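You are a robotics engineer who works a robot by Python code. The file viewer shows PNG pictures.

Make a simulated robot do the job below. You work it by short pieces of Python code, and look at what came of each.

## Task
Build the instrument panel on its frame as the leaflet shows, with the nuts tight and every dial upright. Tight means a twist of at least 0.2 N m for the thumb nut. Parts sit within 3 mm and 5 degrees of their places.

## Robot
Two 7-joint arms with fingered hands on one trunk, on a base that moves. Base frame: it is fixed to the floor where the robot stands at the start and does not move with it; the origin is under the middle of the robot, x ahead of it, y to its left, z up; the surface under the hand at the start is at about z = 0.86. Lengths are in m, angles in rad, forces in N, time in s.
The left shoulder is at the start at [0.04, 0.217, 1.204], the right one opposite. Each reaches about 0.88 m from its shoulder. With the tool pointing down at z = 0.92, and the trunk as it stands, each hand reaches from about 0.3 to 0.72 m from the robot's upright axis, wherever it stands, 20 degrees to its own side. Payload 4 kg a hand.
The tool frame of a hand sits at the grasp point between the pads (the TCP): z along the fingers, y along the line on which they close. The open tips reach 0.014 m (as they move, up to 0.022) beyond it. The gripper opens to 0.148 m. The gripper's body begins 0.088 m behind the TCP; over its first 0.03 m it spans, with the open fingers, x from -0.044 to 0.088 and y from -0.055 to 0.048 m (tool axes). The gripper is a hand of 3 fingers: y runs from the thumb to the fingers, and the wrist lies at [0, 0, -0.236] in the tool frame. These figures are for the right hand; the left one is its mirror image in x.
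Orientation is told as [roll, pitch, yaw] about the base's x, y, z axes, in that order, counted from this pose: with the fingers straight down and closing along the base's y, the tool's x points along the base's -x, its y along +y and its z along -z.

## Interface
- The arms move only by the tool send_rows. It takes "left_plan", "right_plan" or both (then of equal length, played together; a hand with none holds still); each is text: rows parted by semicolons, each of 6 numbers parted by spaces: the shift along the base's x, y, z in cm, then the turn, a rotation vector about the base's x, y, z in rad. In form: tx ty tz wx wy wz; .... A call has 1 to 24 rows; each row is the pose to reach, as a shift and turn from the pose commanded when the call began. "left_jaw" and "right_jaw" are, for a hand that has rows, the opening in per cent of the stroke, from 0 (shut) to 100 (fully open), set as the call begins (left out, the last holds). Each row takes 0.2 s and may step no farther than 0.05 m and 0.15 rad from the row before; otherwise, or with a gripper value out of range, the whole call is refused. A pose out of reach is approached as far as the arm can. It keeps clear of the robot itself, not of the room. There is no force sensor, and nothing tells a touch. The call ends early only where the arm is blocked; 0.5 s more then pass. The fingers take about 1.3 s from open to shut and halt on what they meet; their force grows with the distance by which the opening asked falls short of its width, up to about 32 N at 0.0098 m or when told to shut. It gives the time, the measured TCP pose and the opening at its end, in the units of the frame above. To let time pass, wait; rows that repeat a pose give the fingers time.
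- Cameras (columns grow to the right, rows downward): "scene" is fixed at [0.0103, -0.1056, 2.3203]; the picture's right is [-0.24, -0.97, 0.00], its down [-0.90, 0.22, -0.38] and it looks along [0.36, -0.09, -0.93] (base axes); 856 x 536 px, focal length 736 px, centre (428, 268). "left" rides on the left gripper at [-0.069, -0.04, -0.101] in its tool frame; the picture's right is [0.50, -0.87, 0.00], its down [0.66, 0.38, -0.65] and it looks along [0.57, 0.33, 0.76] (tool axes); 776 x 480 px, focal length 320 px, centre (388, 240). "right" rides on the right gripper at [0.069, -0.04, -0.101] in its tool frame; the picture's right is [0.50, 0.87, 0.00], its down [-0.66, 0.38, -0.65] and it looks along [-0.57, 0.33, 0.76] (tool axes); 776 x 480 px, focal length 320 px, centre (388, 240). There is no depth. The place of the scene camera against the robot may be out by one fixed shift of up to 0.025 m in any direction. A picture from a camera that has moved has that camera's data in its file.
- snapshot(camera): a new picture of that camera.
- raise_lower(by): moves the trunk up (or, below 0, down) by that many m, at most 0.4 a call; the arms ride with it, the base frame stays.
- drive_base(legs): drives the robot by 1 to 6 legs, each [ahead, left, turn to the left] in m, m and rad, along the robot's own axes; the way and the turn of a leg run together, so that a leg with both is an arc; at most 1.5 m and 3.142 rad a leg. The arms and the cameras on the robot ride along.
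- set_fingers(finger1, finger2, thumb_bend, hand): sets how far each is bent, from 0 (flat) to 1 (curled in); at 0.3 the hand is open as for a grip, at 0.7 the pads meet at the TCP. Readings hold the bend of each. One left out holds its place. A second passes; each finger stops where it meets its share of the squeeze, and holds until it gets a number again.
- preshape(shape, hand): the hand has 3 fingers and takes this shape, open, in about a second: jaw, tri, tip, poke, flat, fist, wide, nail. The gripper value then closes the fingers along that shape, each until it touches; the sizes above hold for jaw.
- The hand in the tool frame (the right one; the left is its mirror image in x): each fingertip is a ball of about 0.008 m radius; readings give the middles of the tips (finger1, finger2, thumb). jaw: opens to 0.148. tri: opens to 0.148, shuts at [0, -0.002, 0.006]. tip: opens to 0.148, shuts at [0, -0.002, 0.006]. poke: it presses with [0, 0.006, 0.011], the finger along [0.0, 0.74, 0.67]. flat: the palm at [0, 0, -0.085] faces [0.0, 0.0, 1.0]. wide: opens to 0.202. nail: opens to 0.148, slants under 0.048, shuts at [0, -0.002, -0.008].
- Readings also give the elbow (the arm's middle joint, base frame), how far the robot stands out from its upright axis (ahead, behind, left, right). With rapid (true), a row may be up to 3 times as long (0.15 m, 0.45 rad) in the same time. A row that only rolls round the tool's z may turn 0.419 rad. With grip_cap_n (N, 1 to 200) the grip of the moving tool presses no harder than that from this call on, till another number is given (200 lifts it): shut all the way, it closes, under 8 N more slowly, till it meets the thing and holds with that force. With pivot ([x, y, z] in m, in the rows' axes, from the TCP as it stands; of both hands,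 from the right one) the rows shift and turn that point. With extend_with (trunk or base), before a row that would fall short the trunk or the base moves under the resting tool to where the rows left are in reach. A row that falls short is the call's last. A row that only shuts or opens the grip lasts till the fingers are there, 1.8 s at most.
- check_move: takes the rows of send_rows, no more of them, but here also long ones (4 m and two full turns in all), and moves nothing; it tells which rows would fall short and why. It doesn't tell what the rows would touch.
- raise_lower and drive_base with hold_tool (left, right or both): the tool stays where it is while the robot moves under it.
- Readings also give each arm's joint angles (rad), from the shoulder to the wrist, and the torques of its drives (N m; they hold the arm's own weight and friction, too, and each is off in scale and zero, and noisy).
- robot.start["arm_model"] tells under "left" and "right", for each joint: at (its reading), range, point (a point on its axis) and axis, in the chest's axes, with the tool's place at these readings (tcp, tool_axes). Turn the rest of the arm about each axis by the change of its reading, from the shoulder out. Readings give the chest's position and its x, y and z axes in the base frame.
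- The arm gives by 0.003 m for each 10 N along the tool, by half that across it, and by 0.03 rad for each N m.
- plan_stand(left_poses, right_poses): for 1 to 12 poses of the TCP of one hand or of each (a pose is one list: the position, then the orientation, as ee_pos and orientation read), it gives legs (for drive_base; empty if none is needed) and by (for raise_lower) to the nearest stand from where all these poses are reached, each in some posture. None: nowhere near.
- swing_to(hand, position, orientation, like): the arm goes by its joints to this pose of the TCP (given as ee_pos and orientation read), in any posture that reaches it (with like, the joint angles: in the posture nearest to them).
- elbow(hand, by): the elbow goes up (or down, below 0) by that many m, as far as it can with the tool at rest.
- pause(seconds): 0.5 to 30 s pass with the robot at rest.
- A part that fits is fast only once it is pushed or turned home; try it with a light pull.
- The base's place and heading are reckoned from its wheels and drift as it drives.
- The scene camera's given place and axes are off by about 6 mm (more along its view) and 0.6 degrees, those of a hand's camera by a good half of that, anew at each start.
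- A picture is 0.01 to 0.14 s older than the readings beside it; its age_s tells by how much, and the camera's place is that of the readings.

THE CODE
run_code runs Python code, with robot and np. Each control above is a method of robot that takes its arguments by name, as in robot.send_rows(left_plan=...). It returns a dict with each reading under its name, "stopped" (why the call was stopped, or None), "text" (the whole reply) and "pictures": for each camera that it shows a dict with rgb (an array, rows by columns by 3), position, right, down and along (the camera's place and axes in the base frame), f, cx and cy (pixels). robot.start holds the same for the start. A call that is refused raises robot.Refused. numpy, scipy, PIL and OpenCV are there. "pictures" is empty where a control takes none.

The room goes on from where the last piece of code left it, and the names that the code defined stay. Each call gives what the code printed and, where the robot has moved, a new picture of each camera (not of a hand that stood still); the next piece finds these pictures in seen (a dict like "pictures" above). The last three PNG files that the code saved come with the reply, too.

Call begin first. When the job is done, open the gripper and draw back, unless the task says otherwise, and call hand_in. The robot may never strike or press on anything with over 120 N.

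Request:
begin()

```text
The code runs in /workdir/runs/start0.
clock: 0.0
left_ee_pos: [0.5417, 0.2896, 1.1527]
left_orientation: [0.0, 0.001, 0.0]
left_width: 0.148
left_shape: jaw
left_bend: [0.3, 0.3, 0.3]
left_fingertips: [[-0.0707, 0.0407, 0.0066], [0.0707, 0.0408, 0.006], [-0.0005, -0.0822, 0.0057]]
left_joint angles: [2.155, 0.693, -1.976, 1.393, -1.806, 2.009, -1.613]
left_joint torques: [17.24, -3.41, 4.86, -0.67, -0.05, 0.33, 0.01]
left_elbow: [0.2972, 0.4251, 1.3612]
right_ee_pos: [0.364, -0.1193, 1.1675]
right_orientation: [-0.001, -0.001, 0.0]
right_width: 0.1479
right_shape: jaw
right_bend: [0.3, 0.3, 0.3]
right_fingertips: [[0.0709, 0.0403, 0.0055], [-0.0701, 0.0405, 0.0059], [0.0, -0.0818, 0.006]]
right_joint angles: [1.854, 0.541, -1.204, 2.066, -2.012, 2.409, 2.3]
right_joint torques: [12.03, -1.05, 5.87, -1.04, 0.1, -0.14, 0.02]
right_elbow: [0.35, -0.383, 1.3056]
trunk travel left (down, up): [-0.375, 0.131]
robot x, y, heading: [0.003, 0.0016, -0.003]
stands out: [0.636, 0.276, 0.507, 0.451]
chest position: [0.0067, 0.0005, 1.2041]
chest axes: [[1.0, 0.0, -0.0045], [0.0, 1.0, -0.0005], [0.0045, 0.0005, 1.0]]
at 0 s; pictures: scene, right, left
```

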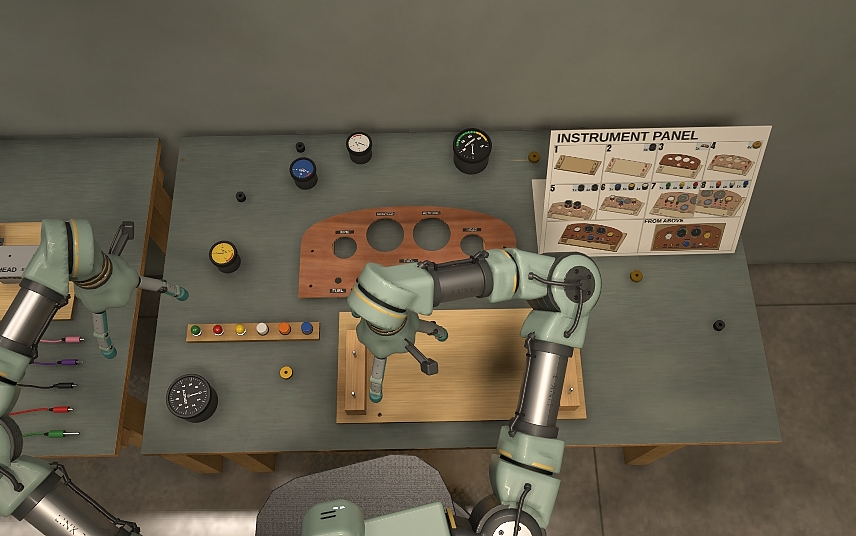

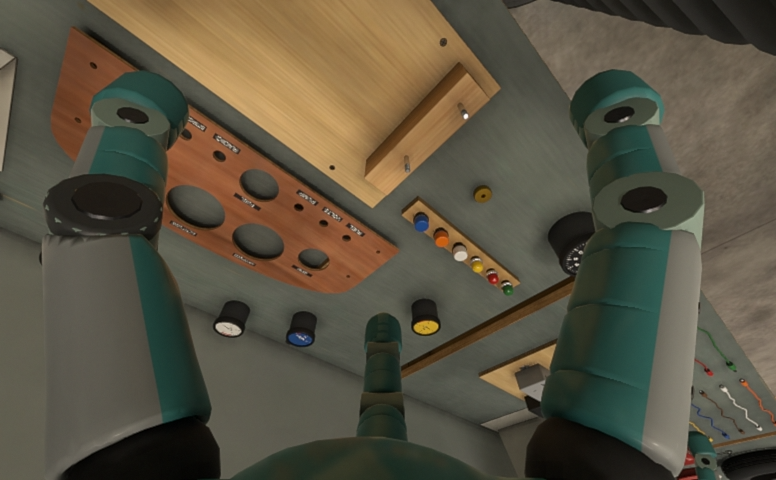

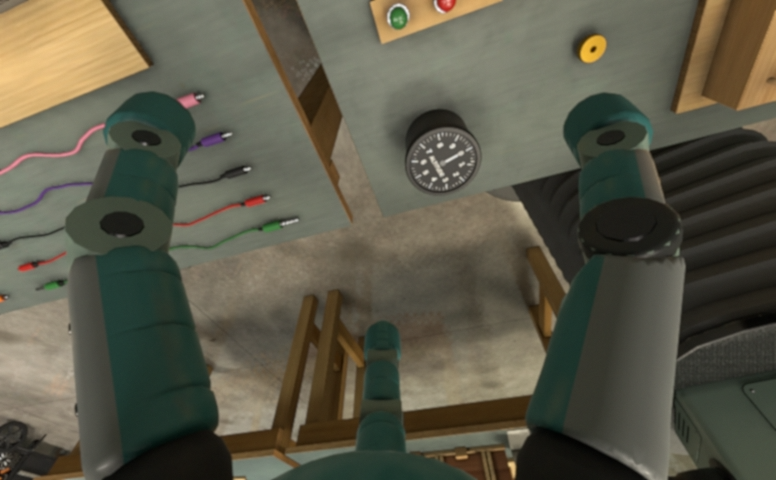

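```python
from PIL import Image
import cv2, json
s=robot.start
print(s.keys())
for k,v in s['pictures'].items():
    print(k,{a:(b if a!='rgb' else b.shape) for a,b in v.items()})
print(s['arm_model'])
def crop(img,x0,y0,x1,y1,z,name):
    im=Image.fromarray(img[y0:y1,x0:x1]).resize((int((x1-x0)*z),int((y1-y0)*z)),Image.LANCZOS); im.save(name)
sc=s['pictures']['scene']['rgb']
crop(sc,520,115,790,265,5,'a.png')
crop(sc,150,115,540,440,3,'b.png')
```

```text
dict_keys(['stopped', 'text', 'clock', 'left_ee_pos', 'left_orientation', 'left_width', 'left_shape', 'left_bend', 'left_fingertips', 'left_joint angles', 'left_joint torques', 'left_elbow', 'right_ee_pos', 'right_orientation', 'right_width', 'right_shape', 'right_bend', 'right_fingertips', 'right_joint angles', 'right_joint torques', 'right_elbow', 'trunk travel left (down, up)', 'robot x, y, heading', 'stands out', 'chest position', 'chest axes', 'pictures', 'arm_model'])
scene {'position': array([ 0.0103, -0.1056,  2.3203]), 'right': array([-0.2426, -0.9701,  0.    ]), 'down': array([-0.8992,  0.2249, -0.3752]), 'along': array([ 0.364 , -0.091 , -0.9269]), 'f': 736.3, 'cx': 428.0, 'cy': 268.0, 'age_s': 0.017, 'rgb': (536, 856, 3)}
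right {'position': array([ 0.2959, -0.1582,  1.2681]), 'right': array([-5.017e-01,  8.651e-01,  3.000e-04]), 'down': array([0.656 , 0.3802, 0.652 ]), 'along': array([ 0.5639,  0.3272, -0.7582]), 'f': 320.0, 'cx': 388.0, 'cy': 240.0, 'age_s': 0.018, 'rgb': (480, 776, 3)}
left {'position': array([0.6103, 0.2504, 1.2531]), 'right': array([-5.004e-01, -8.658e-01,  3.000e-04]), 'down': array([-0.6554,  0.379 ,  0.6534]), 'along': array([-0.5658,  0.3267, -0.757 ]), 'f': 320.0, 'cx': 388.0, 'cy': 240.0, 'age_s': 0.048, 'rgb': (480, 776, 3)}
{'left': {'at': [2.15548, 0.6922, -1.97501, 1.39312, -1.80607, 2.00905, -1.61234], 'range': [[-1.15192, 2.96706], [-0.40143, 2.56563], [-2.56563, 2.56563], [0.03491, 2.51327], [-2.86234, 2.86234], [-2.86234, 2.86234], [-3.00197, 3.00197]], 'point': [[0.0345, 0.1458, 0.0011], [0.0345, 0.2159, 0.0011], [0.1047, 0.2858, 0.048], [0.2895, 0.4277, 0.1574], [0.3766, 0.3984, 0.1767], [0.5293, 0.2881, 0.1908], [0.5297, 0.2881, 0.1358]], 'axis': [[0.0, -1.0, -0.0005], [-0.5557, -0.0004, 0.8314], [-0.64, -0.638, -0.4282], [0.3022, 0.3033, -0.9037], [-0.8084, 0.5839, -0.0743], [-0.0399, 0.865, 0.5003], [-0.0082, -0.0005, 1.0]], 'slides': [False, False, False, False, False, False, False], 'tcp': [0.5312, 0.2882, -0.0449], 'tool_axes': [[-1.0, 0.0001, -0.0082], [0.0001, 1.0, 0.0005], [0.0082, 0.0005, -1.0]]}, 'right': {'at': [1.85424, 0.54158, -1.20498, 2.0663, -2.01254, 2.40855, 2.30069], 'range': [[-1.15192, 2.96706], [-0.40143, 2.56563], [-2.56563, 2.56563], [0.03491, 2.51327], [-2.86234, 2.86234], [-2.86234, 2.86234], [-3.00197, 3.00197]], 'point': [[0.0345, -0.147, 0.0009], [0.0345, -0.2172, 0.0009], [0.1246, -0.2737, 0.0275], [0.3454, -0.3815, 0.1041], [0.3657, -0.2993, 0.1447], [0.3517, -0.1201, 0.2026], [0.3522, -0.1201, 0.1476]], 'axis': [[0.0,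 -1.0, -0.0005], [0.2841, 0.0005, -0.9588], [0.8216, -0.5156, 0.2432], [-0.4421, -0.307, 0.8428], [-0.0741, 0.9489, 0.3068], [-0.5731, 0.6456, -0.5047], [0.0083, 0.0004, -1.0]], 'slides': [False, False, False, False, False, False, False], 'tcp': [0.3537, -0.12, -0.033], 'tool_axes': [[-1.0, 0.0002, -0.0083], [0.0001, 1.0, 0.0004], [0.0083, 0.0004, -1.0]]}}
at 0 s; pictures: a.png, b.png
```

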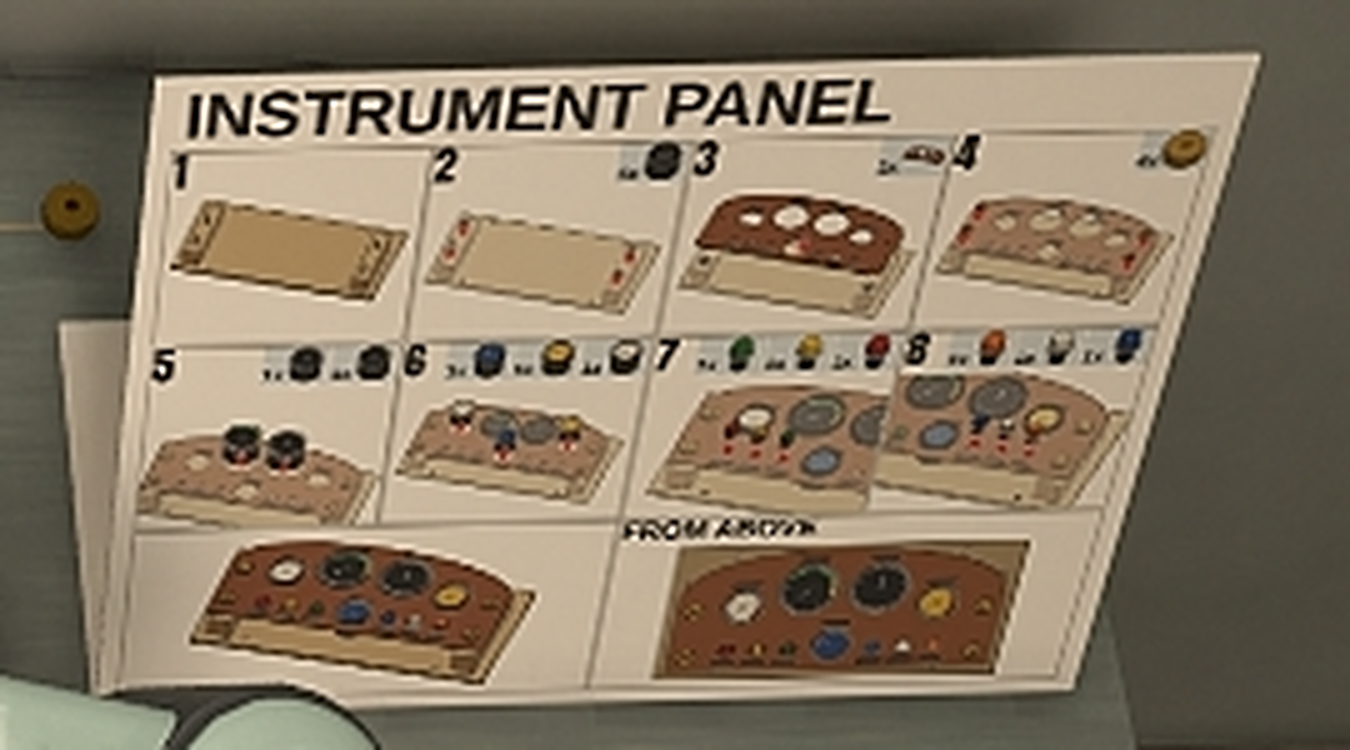

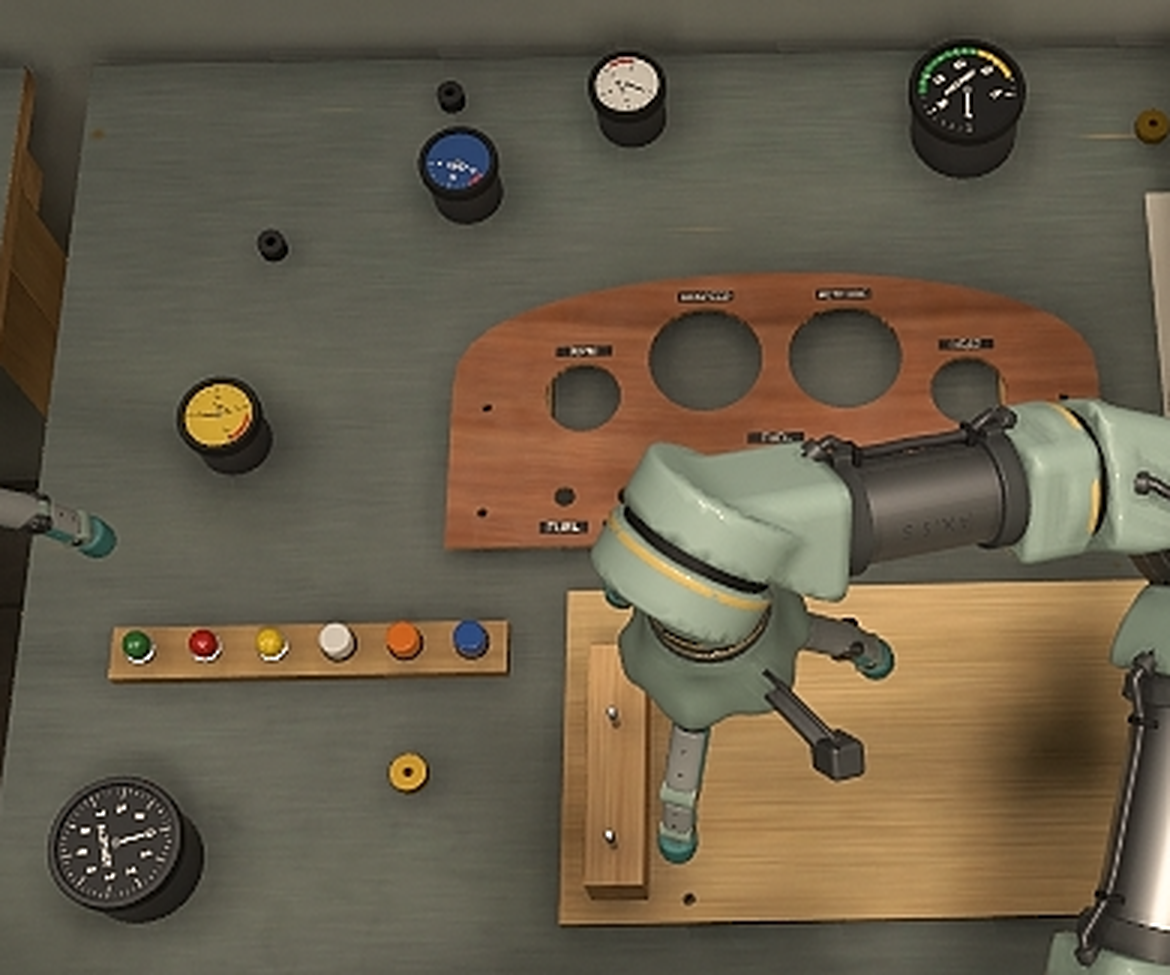

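```python
from scipy.spatial.transform import Rotation as Rot
np.set_printoptions(precision=4,suppress=True,linewidth=150)
R0=np.diag([-1.,1,-1])
def rpy2R(o): return Rot.from_euler('xyz',o).as_matrix()@R0
def R2rpy(R): return Rot.from_matrix(R@R0.T).as_euler('xyz')
def ray(c,u,v):
    d=np.array(c['along'])+np.array(c['right'])*(u-c['cx'])/c['f']+np.array(c['down'])*(v-c['cy'])/c['f']
    return np.array(c['position']),d/np.linalg.norm(d)
def onz(c,u,v,z):
    p,d=ray(c,u,v); return p+d*(z-p[2])/d[2]
def proj(c,P):
    q=np.asarray(P)-np.array(c['position']); z=q@np.array(c['along'])
    return np.stack([c['cx']+c['f']*(q@np.array(c['right']))/z,c['cy']+c['f']*(q@np.array(c['down']))/z],-1)
S0=s['pictures']['scene']
pts={'tblFL':(142,453,.86),'tblFR':(781,441,.86),'tblBL':(181,137,.86),'frameFL':(337,422,.87),'frameFR':(586,418,.87),'frameBL':(339,312,.87),
'studFL':(353,393,.92),'studBL':(354,352,.92),'studFR':(571,390,.92),'panFL':(298,297,.875),'sp1':(300,146,.875),'sp2':(240,196,.875),'sp3':(718,325,.875),
'nut1':(286,372,.87),'nut2':(534,157,.87),'nut3':(636,276,.87),'gAlt':(188,397,.91),'gSpd':(472,147,.91),'gW':(359,144,.9),'gB':(303,169,.9),'gY':(223,253,.9),
'lampG':(195,330,.89),'knobB':(307,328,.89),'leafBL':(540,254,.86),'leafBR':(735,253,.86)}
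for k,(u,v,z) in pts.items(): print(k,onz(S0,u,v,z))
```

```text
tblFL [0.3425 0.3839 0.86  ]
tblFR [ 0.0627 -0.8296  0.86  ]
tblBL [1.0381 0.2245 0.86  ]
frameFL [0.3073 0.0039 0.87  ]
frameFR [ 0.1964 -0.4718  0.87  ]
frameBL [ 0.5291 -0.0449  0.87  ]
studFL [ 0.344  -0.0406  0.92  ]
studBL [ 0.423  -0.0592  0.92  ]
studFR [ 0.248  -0.4484  0.92  ]
panFL [0.5804 0.0312 0.875 ]
sp1 [ 0.9382 -0.0381  0.875 ]
sp2 [0.8446 0.1131 0.875 ]
sp3 [ 0.3109 -0.7945  0.875 ]
nut1 [0.4303 0.0836 0.87  ]
nut2 [ 0.7845 -0.5465  0.87  ]
nut3 [ 0.4554 -0.6705  0.87  ]
gAlt [0.416  0.2703 0.91  ]
gSpd [ 0.8208 -0.4087  0.91  ]
gW [ 0.8953 -0.168   0.9   ]
gB [ 0.8628 -0.0352  0.9   ]
gY [0.7054 0.164  0.9   ]
lampG [0.555 0.245 0.89 ]
knobB [0.5041 0.024  0.89  ]
leafBL [ 0.5568 -0.4912  0.86  ]
leafBR [ 0.457 -0.9    0.86 ]
at 0 s; pictures: none, as the robot has not moved
```

```python
last=dict(s)
cmd={h:(np.array(s[h+'_ee_pos'],float),rpy2R(s[h+'_orientation'])) for h in('left','right')}
def upd(r):
    global last
    for k,v in r.items():
        if k!='pictures': last[k]=v
    if r.get('stopped'): print('STOPPED:',r['stopped'])
    return r
def meas(h): return np.array(last[h+'_ee_pos'],float),rpy2R(last[h+'_orientation'])
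def resync(hs=('left','right')):
    for h in ([hs] if isinstance(hs,str) else hs): cmd[h]=meas(h)
def rowtxt(h,poses):
    p0,Rc=cmd[h]
    return '; '.join(' '.join(['%.4f'%x for x in (p-p0)*100]+['%.5f'%x for x in Rot.from_matrix(R@Rc.T).as_rotvec()]) for p,R in poses)
def interp(p0,Ra,p1,Rb,step=.04,astep=.12,n=None):
    rv=Rot.from_matrix(Rb@Ra.T).as_rotvec()
    if n is None: n=max(1,int(np.ceil(np.linalg.norm(p1-p0)/step-1e-6)),int(np.ceil(np.linalg.norm(rv)/astep-1e-6)))
    return [(p0+(p1-p0)*(i/n),Rot.from_rotvec(rv*i/n).as_matrix()@Ra) for i in range(1,n+1)]
def send(plans,jaws=None,**kw):
    # plans: dict hand -> list of poses
    n=len(next(iter(plans.values()))); r=None
    for i in range(0,n,24):
        a=dict(kw)
        for h,ps in plans.items():
            a[h+'_plan']=rowtxt(h,ps[i:i+24])
            if jaws and jaws.get(h) is not None and i==0: a[h+'_jaw']=float(jaws[h])
        r=upd(robot.send_rows(**a))
        for h,ps in plans.items(): cmd[h]=(ps[i:i+24][-1][0].copy(),ps[i:i+24][-1][1].copy())
        if r.get('stopped'):
            print(r['text'][:600]); resync(list(plans)); return r
    return r
def move(h,p=None,R=None,jaw=None,step=.04,astep=.12,hold=0,n=None,**kw):
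    p0,Ra=cmd[h]
    p=p0 if p is None else np.array(p,float); R=Ra if R is None else R
    ps=interp(p0,Ra,p,R,step,astep,n)+[(p,R)]*hold
    return send({h:ps},{h:jaw},**kw)
def check(h,poses):
    r=robot.check_move(**{h+'_plan':rowtxt(h,poses)}); return r['text']
def st(h):
    p,R=meas(h); pc,Rc=cmd[h]
    print(h,'pos',p,'rpy',np.array(last[h+'_orientation']),'err mm',np.round((p-pc)*1e3,1),'rot',np.round(Rot.from_matrix(R@Rc.T).as_rotvec(),3),'w',last[h+'_width'],'\n   q',last[h+'_joint angles'],'elb',last[h+'_elbow'],'tq',last[h+'_joint torques'])
def Rz(a): return Rot.from_euler('z',a).as_matrix()
def down(yaw): return Rz(yaw)@R0
# leaflet plane
BL=onz(S0,540,254,.86);BR=onz(S0,735,253,.86)
for z in (1.0,1.05,1.1,1.12,1.15):
    a=onz(S0,551,130,z);b=onz(S0,772,126,z);print(z,a,b,np.linalg.norm(a-b),np.linalg.norm(a-BL))
print(np.linalg.norm(BL-BR))
r=robot.snapshot(camera='scene'); print(r.keys(), r['text'])
```

```text
1.0 [ 0.7687 -0.5606  1.    ] [ 0.6655 -1.0135  1.    ] 0.46444896814671927 0.2632890976506718
1.05 [ 0.7399 -0.5434  1.05  ] [ 0.6407 -0.9791  1.05  ] 0.44686020164869916 0.26903232677526057
1.1 [ 0.7112 -0.5262  1.1   ] [ 0.6159 -0.9447  1.1   ] 0.42927143515067917 0.2875397187660667
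1.12 [ 0.6997 -0.5193  1.12  ] [ 0.606 -0.931  1.12 ] 0.4222359285514711 0.2980394865549307
1.15 [ 0.6825 -0.5089  1.15  ] [ 0.5911 -0.9103  1.15  ] 0.41168266865265907 0.3165805426673902
0.4208420060041468
dict_keys(['stopped', 'text', 'taken', 'pictures']) taken
at 0 s; pictures: none, as the robot has not moved
```

```python
# camera mounts in tool frame (from start data)
mount={}
for h in('left','right'):
    c=s['pictures'][h]; p,R=meas(h)
    Rc=np.array([c['right'],c['down'],c['along']]).T
    mount[h]=(R.T@(c['position']-p),R.T@Rc); print(h,mount[h])
def tool_for_cam(h,cpos,along,downv):
    a=np.array(along,float);a/=np.linalg.norm(a); d=np.array(downv,float); d-=a*(d@a); d/=np.linalg.norm(d)
    Rc=np.array([np.cross(d,a),d,a]).T
    R=Rc@mount[h][1].T
    return np.array(cpos)-R@mount[h][0],R
LC=np.array([.58,-.71,.99]); LN=np.array([-.84,.204,.5]); LX=(BR-BL)/np.linalg.norm(BR-BL)
p,R=tool_for_cam('right',LC+LN*.27+np.array([0,0,.03]),-LN,[0,0,1]); print(p,R2rpy(R))
print(check('right',[(np.array([.36,-.4,1.17]),down(-.3)),(p,R)]))
```

```text
left (array([-0.0685, -0.0392, -0.1005]), array([[ 0.5004,  0.6561,  0.565 ],
       [-0.8658,  0.379 ,  0.3267],
       [ 0.0002, -0.6527,  0.7576]]))
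right (array([ 0.068 , -0.039 , -0.1006]), array([[ 0.5017, -0.6567, -0.5631],
       [ 0.8651,  0.3795,  0.328 ],
       [-0.0017, -0.6517,  0.7584]]))
[ 0.4573 -0.6808  1.0859] [ 0.1724 -0.2905 -0.7893]
every row is in reach
right fingertips at the last pose, as now bent (base frame): [[0.437, -0.603, 1.067], [0.533, -0.7, 1.107], [0.404, -0.741, 1.067]]
at 0 s; pictures: scene
```

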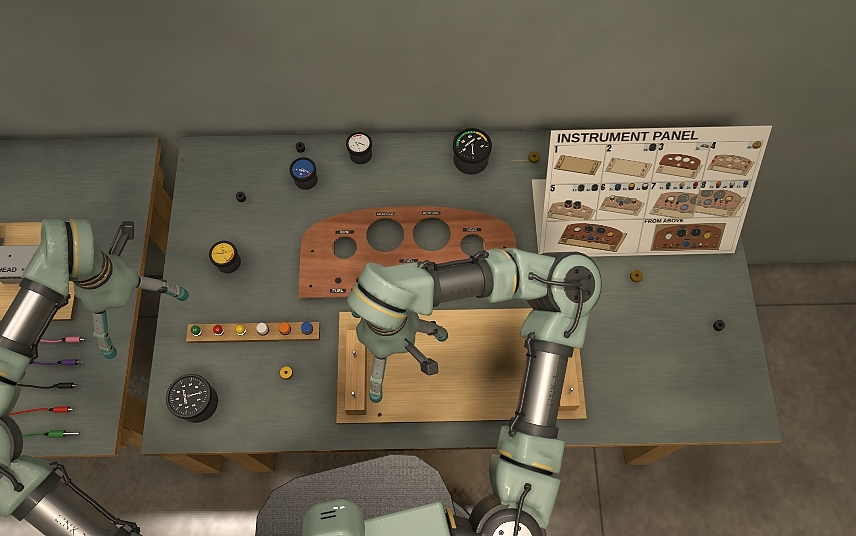

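```python
move('right',[.36,-.45,1.17],down(-.4))
r=move('right',p,R); st('right'); print(r['pictures'].keys())
def snap(c):
    return robot.snapshot(camera=c)['pictures'][c]
def save(img,name,z=1,rot=False):
    im=Image.fromarray(img)
    if rot: im=im.rotate(180)
    if z!=1: im=im.resize((int(im.width*z),int(im.height*z)),Image.LANCZOS)
    im.save(name)
c=snap('right'); save(c['rgb'],'a.png',2,True); Lpics=[c]
```

```text
right pos [ 0.4567 -0.6832  1.0854] rpy [ 0.171 -0.286 -0.788] err mm [-0.6 -2.4 -0.5] rot [0.002 0.004 0.001] w 0.1479 
   q [1.962, 1.408, -1.679, 1.185, -2.201, 1.834, 1.522] elb [0.1237, -0.572, 1.2369] tq [7.54, -6.08, 6.69, 1.23, 0.02, -0.26, 0.07]
dict_keys([])
at 5 s; pictures: scene, right, a.png
```

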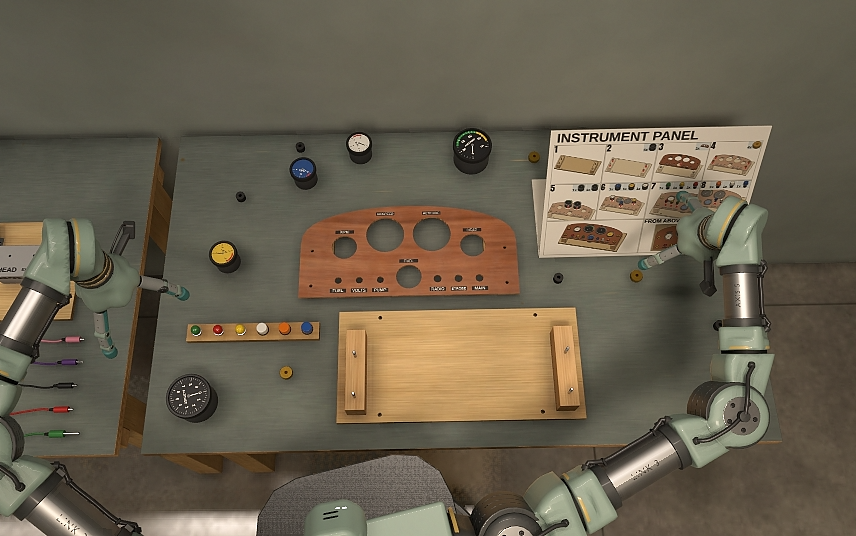

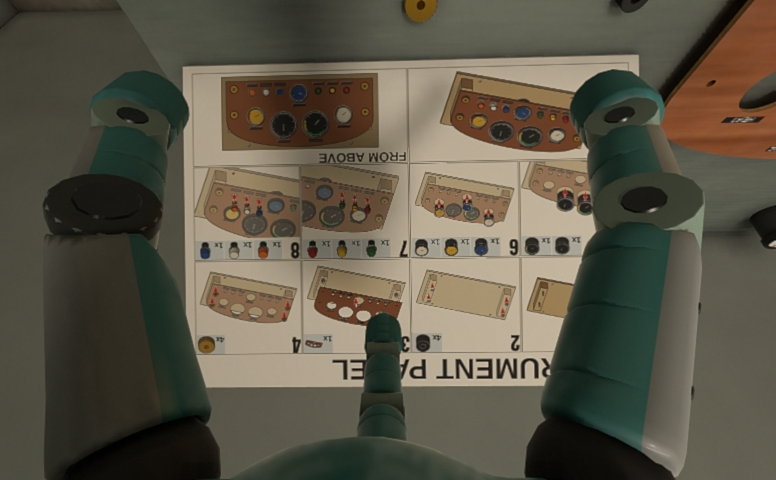

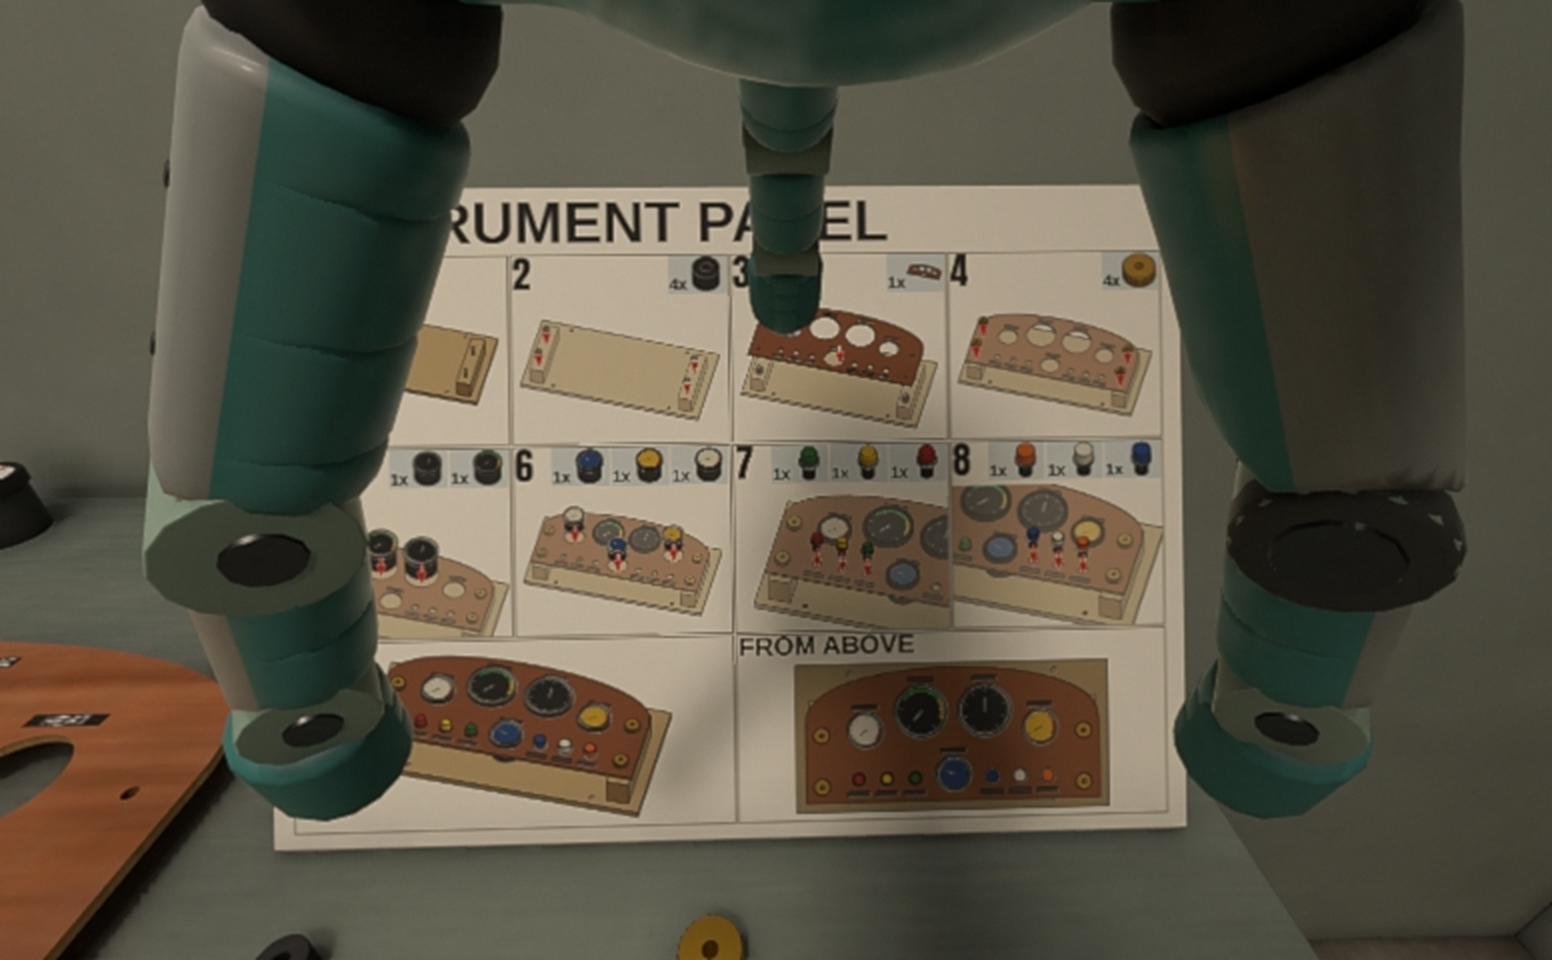

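```python
Sc1=seen['scene']
LU=np.cross(LN,LX); LU*=np.sign(LU[2])
tg=LC+LX*.09-LU*.045
p,R=tool_for_cam('right',tg+LN*.225,-LN,[0,0,1]); print(p,R2rpy(R))
tips=np.array(last['right_fingertips'])
print([( (p+R@t-LC)@LN,(p+R@t)[2]) for t in tips])
```

```text
[ 0.4519 -0.772   0.9945] [ 0.1724 -0.2905 -0.7893]
[(np.float64(0.11974963396452534), np.float64(0.9756279207330497)), (np.float64(0.04008883371132378), np.float64(1.0156725171903118)), (np.float64(0.11948779263591122), np.float64(0.9753995758164954))]
at 5 s; pictures: none, as the robot has not moved
```

```python
r=move('right',p,R,step=.02); st('right')
c=snap('right'); Lpics.append(c)
def cropc(c,P,hw,hh,z,name,rot=False):
    u,v=proj(c,P); u=int(u);v=int(v)
    x0,x1,y0,y1=max(0,u-hw),min(c['rgb'].shape[1],u+hw),max(0,v-hh),min(c['rgb'].shape[0],v+hh)
    save(c['rgb'][y0:y1,x0:x1].copy(),name,z,rot); return x0,y0
cropc(c,tg-LU*.03,130,85,6,'a.png',True)
cropc(c,tg+LU*.06,170,110,4,'b.png',True)
crop(Sc1['rgb'],480,100,800,450,3,'c.png')
```

```text
right pos [ 0.4521 -0.7718  0.9966] rpy [ 0.17  -0.285 -0.784] err mm [0.2 0.2 2.1] rot [0.002 0.005 0.005] w 0.1479 
   q [1.676, 1.286, -1.67, 0.628, -1.862, 1.532, 1.206] elb [0.1717, -0.5588, 1.2154] tq [8.35, -1.71, 4.17, 0.8, 0.24, -0.36, 0.08]
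at 7 s; pictures: scene, right, a.png, b.png, c.png
```

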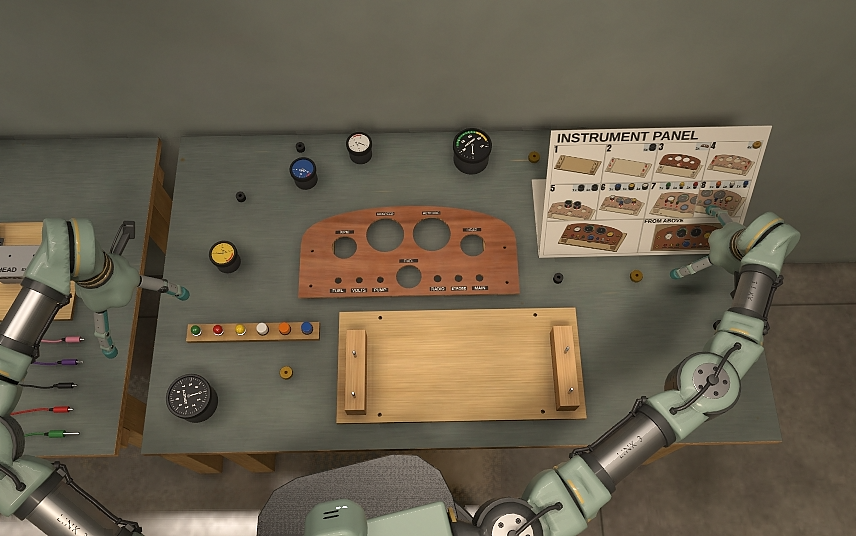

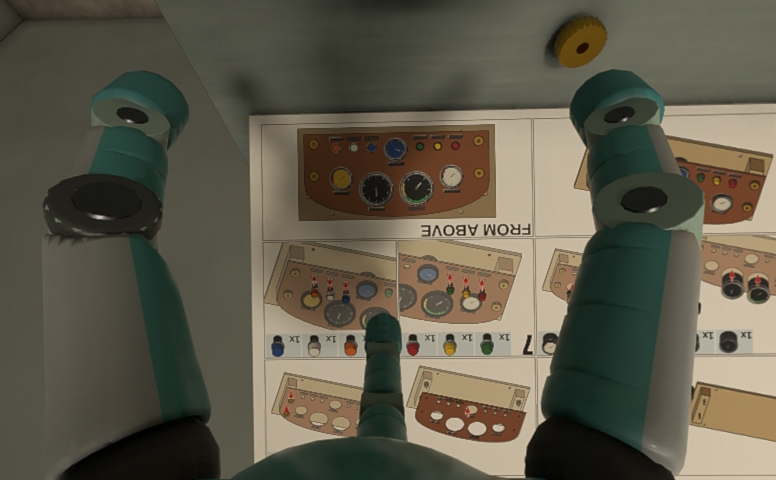

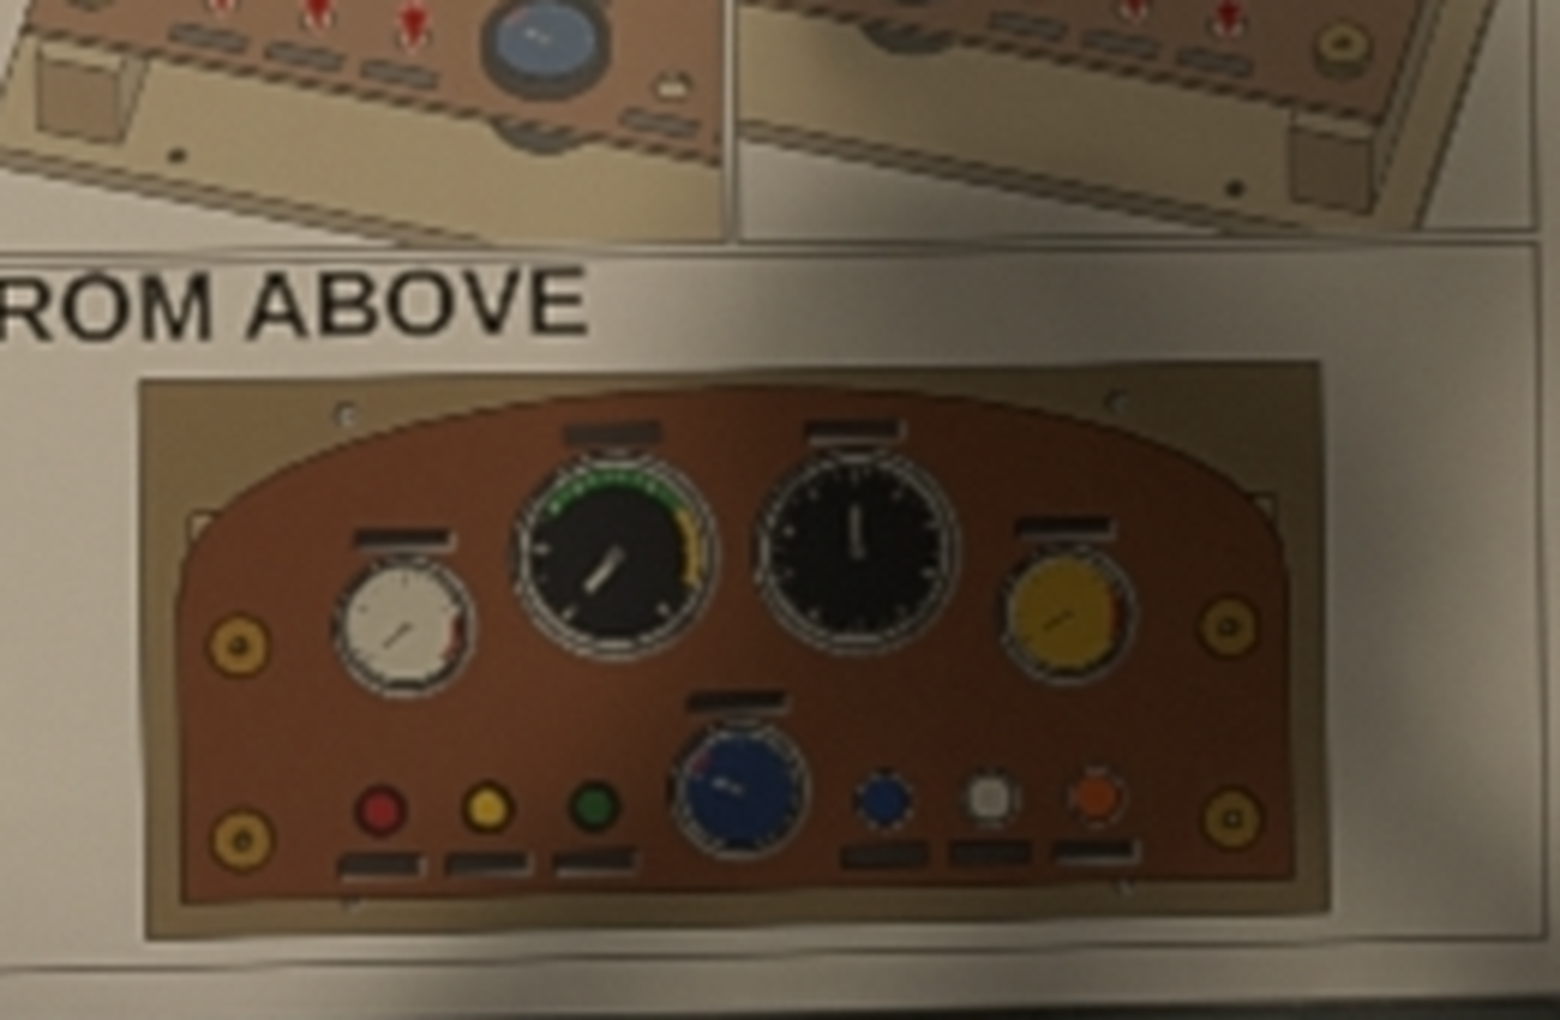

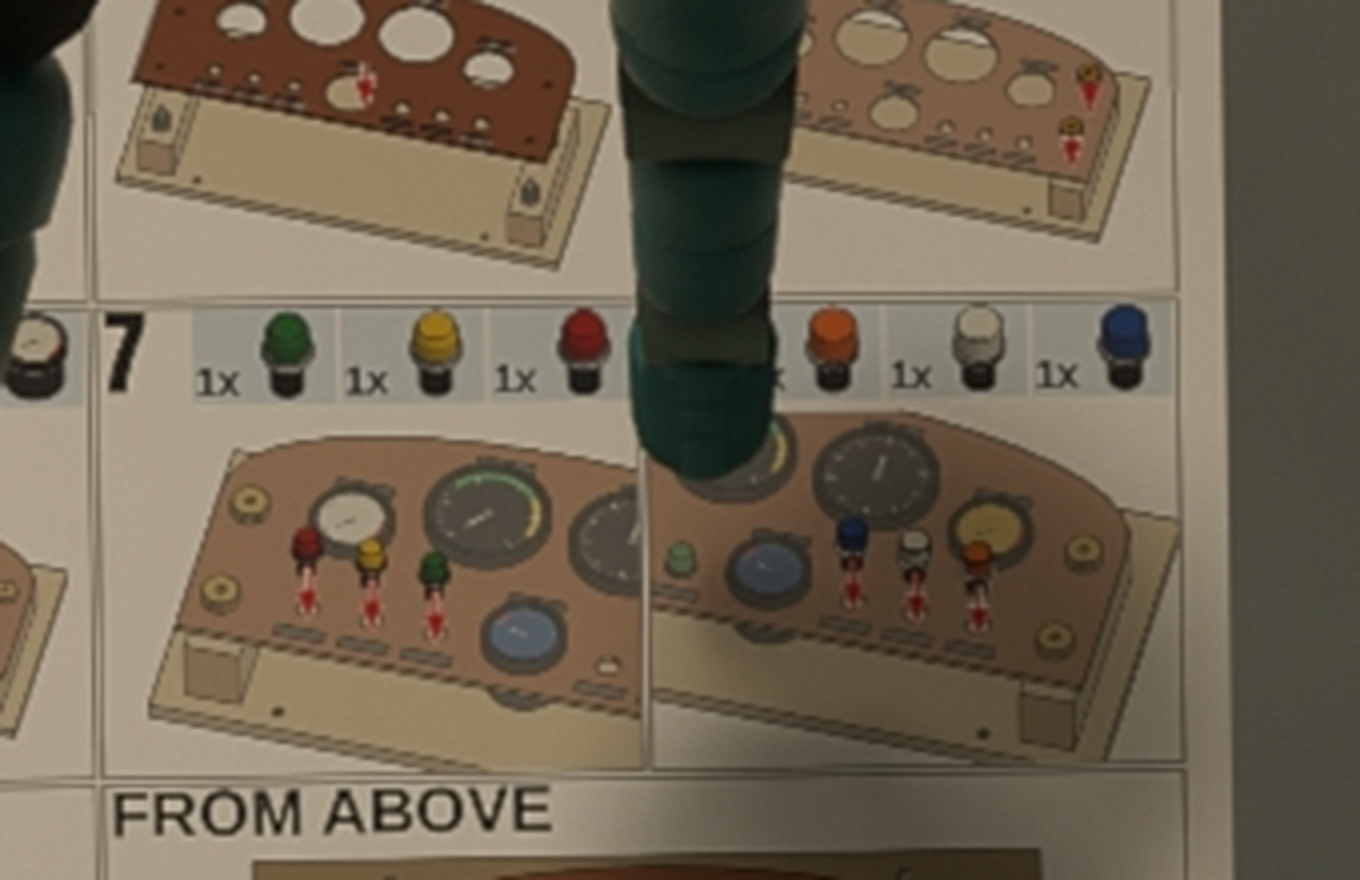

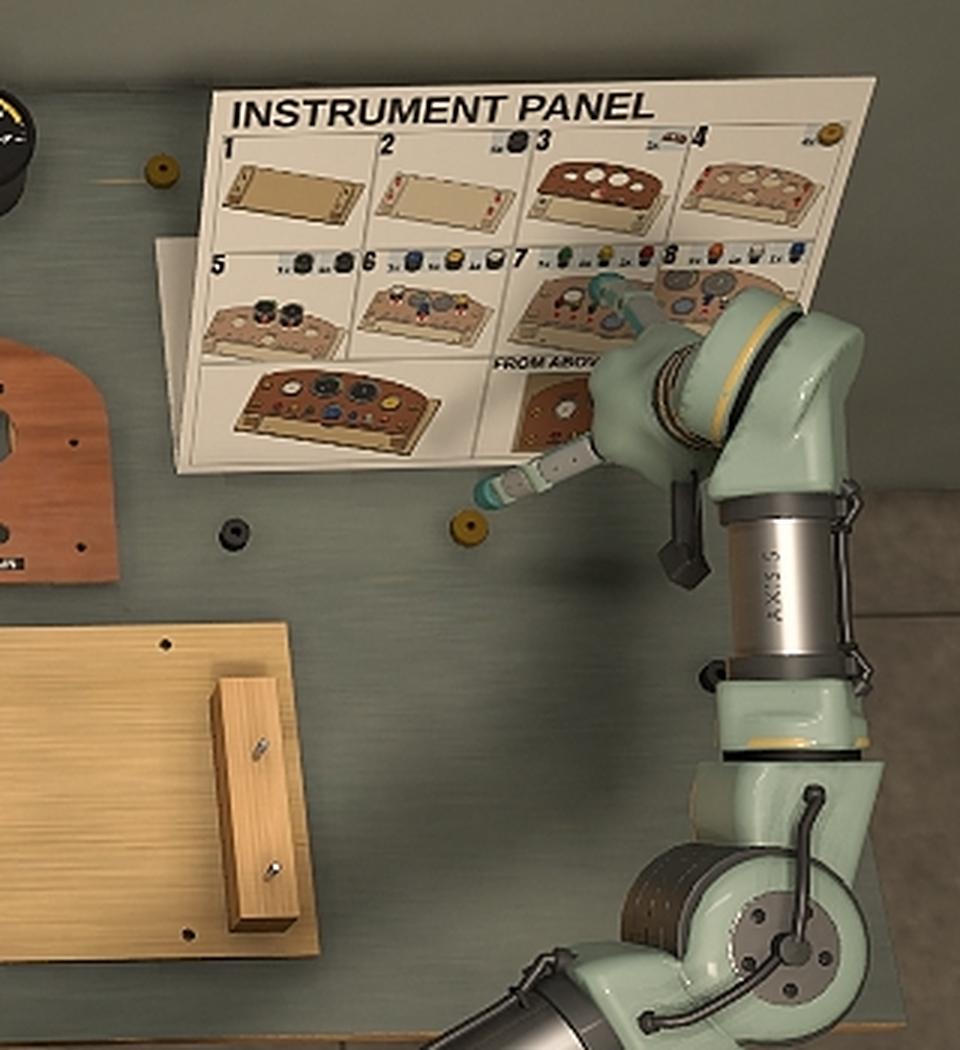

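```python
move('right',[.40,-.66,1.12],step=.03)
move('right',[.45,-.42,1.2],down(-.9))
p,R=tool_for_cam('right',[.66,-.30,1.22],np.array([.78,-.7,.86])-[.66,-.30,1.22],[0,0,1]); print(p,R2rpy(R))
print(check('right',[(p,R)]))
```

```text
[ 0.6861 -0.3888  1.1322] [ 0.074  -0.13   -1.8098]
right hand would fall short: row 1 (row 1: the arm is stretched; short by 0.026 m and 0.087 rad; no clear posture reaches the last pose from here; it does with the base 0.1 m ahead and 0.0 to the left; it does with the tool turned by [0.279, -0.436, 0.07] rad about the base axes; with extend_with the robot looks for a place from which the rows are in reach)
right fingertips at the last pose, as now bent (base frame): [[0.742, -0.331, 1.12], [0.708, -0.468, 1.139], [0.606, -0.371, 1.12]]
at 11 s; pictures: scene, right
```

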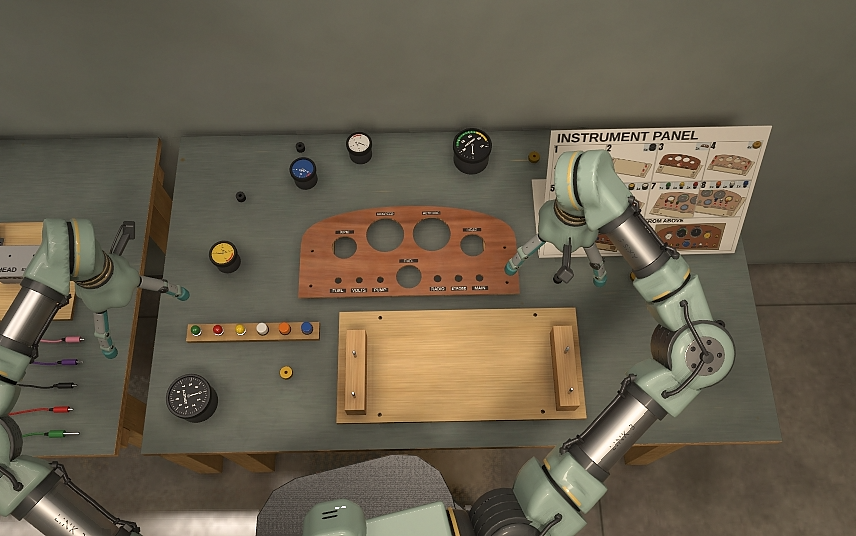

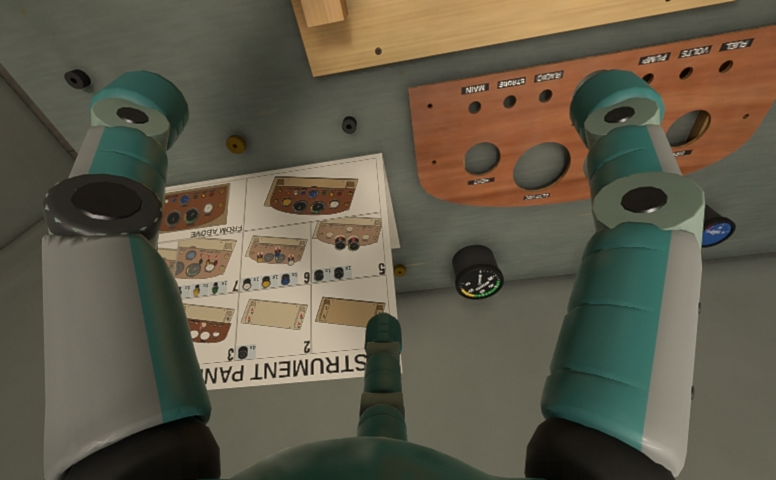

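```python
p,R=tool_for_cam('left',[.35,.48,1.15],np.array([.1,0,.7])-[.35,.48,1.15],[0,0,1]); print(p,R2rpy(R))
print(check('left',[(p,R)]))
```

```text
[0.3067 0.3961 1.064 ] [0.0835 0.1436 1.6207]
every row is in reach
left fingertips at the last pose, as now bent (base frame): [[0.26, 0.463, 1.053], [0.267, 0.323, 1.073], [0.386, 0.397, 1.053]]
at 11 s; pictures: scene
```

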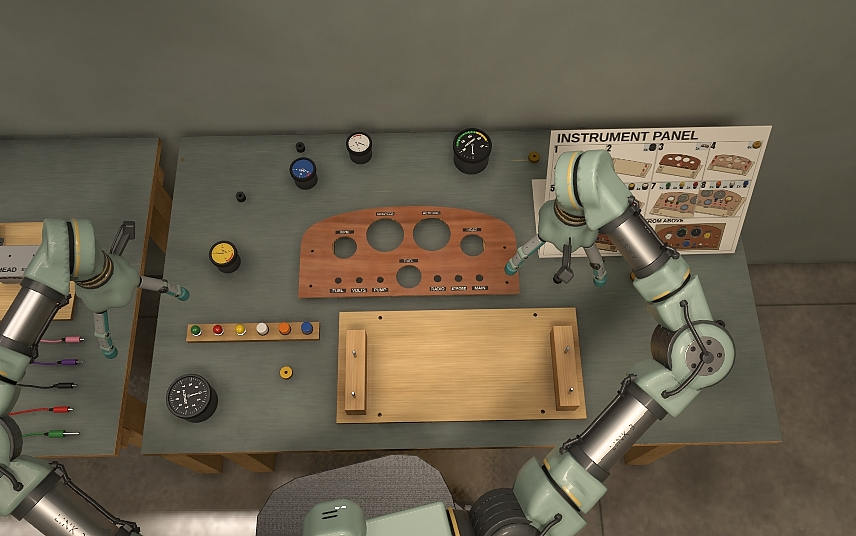

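```python
r=move('left',p+[0,0.03,.02],R); st('left'); print(last['stands out'])
c=snap('left'); save(c['rgb'],'a.png',2,True)
```

```text
left pos [0.3071 0.426  1.0845] rpy [0.085 0.144 1.626] err mm [ 0.4 -0.1  0.5] rot [-0.     0.001  0.005] w 0.148 
   q [2.279, 1.515, -1.922, 2.068, -2.056, 2.339, -0.195] elb [0.0817, 0.5798, 1.2336] tq [7.23, -8.83, 4.98, 1.34, -0.06, 0.46, 0.0]
[0.536, 0.276, 0.647, 0.587]
at 15 s; pictures: scene, left, a.png
```

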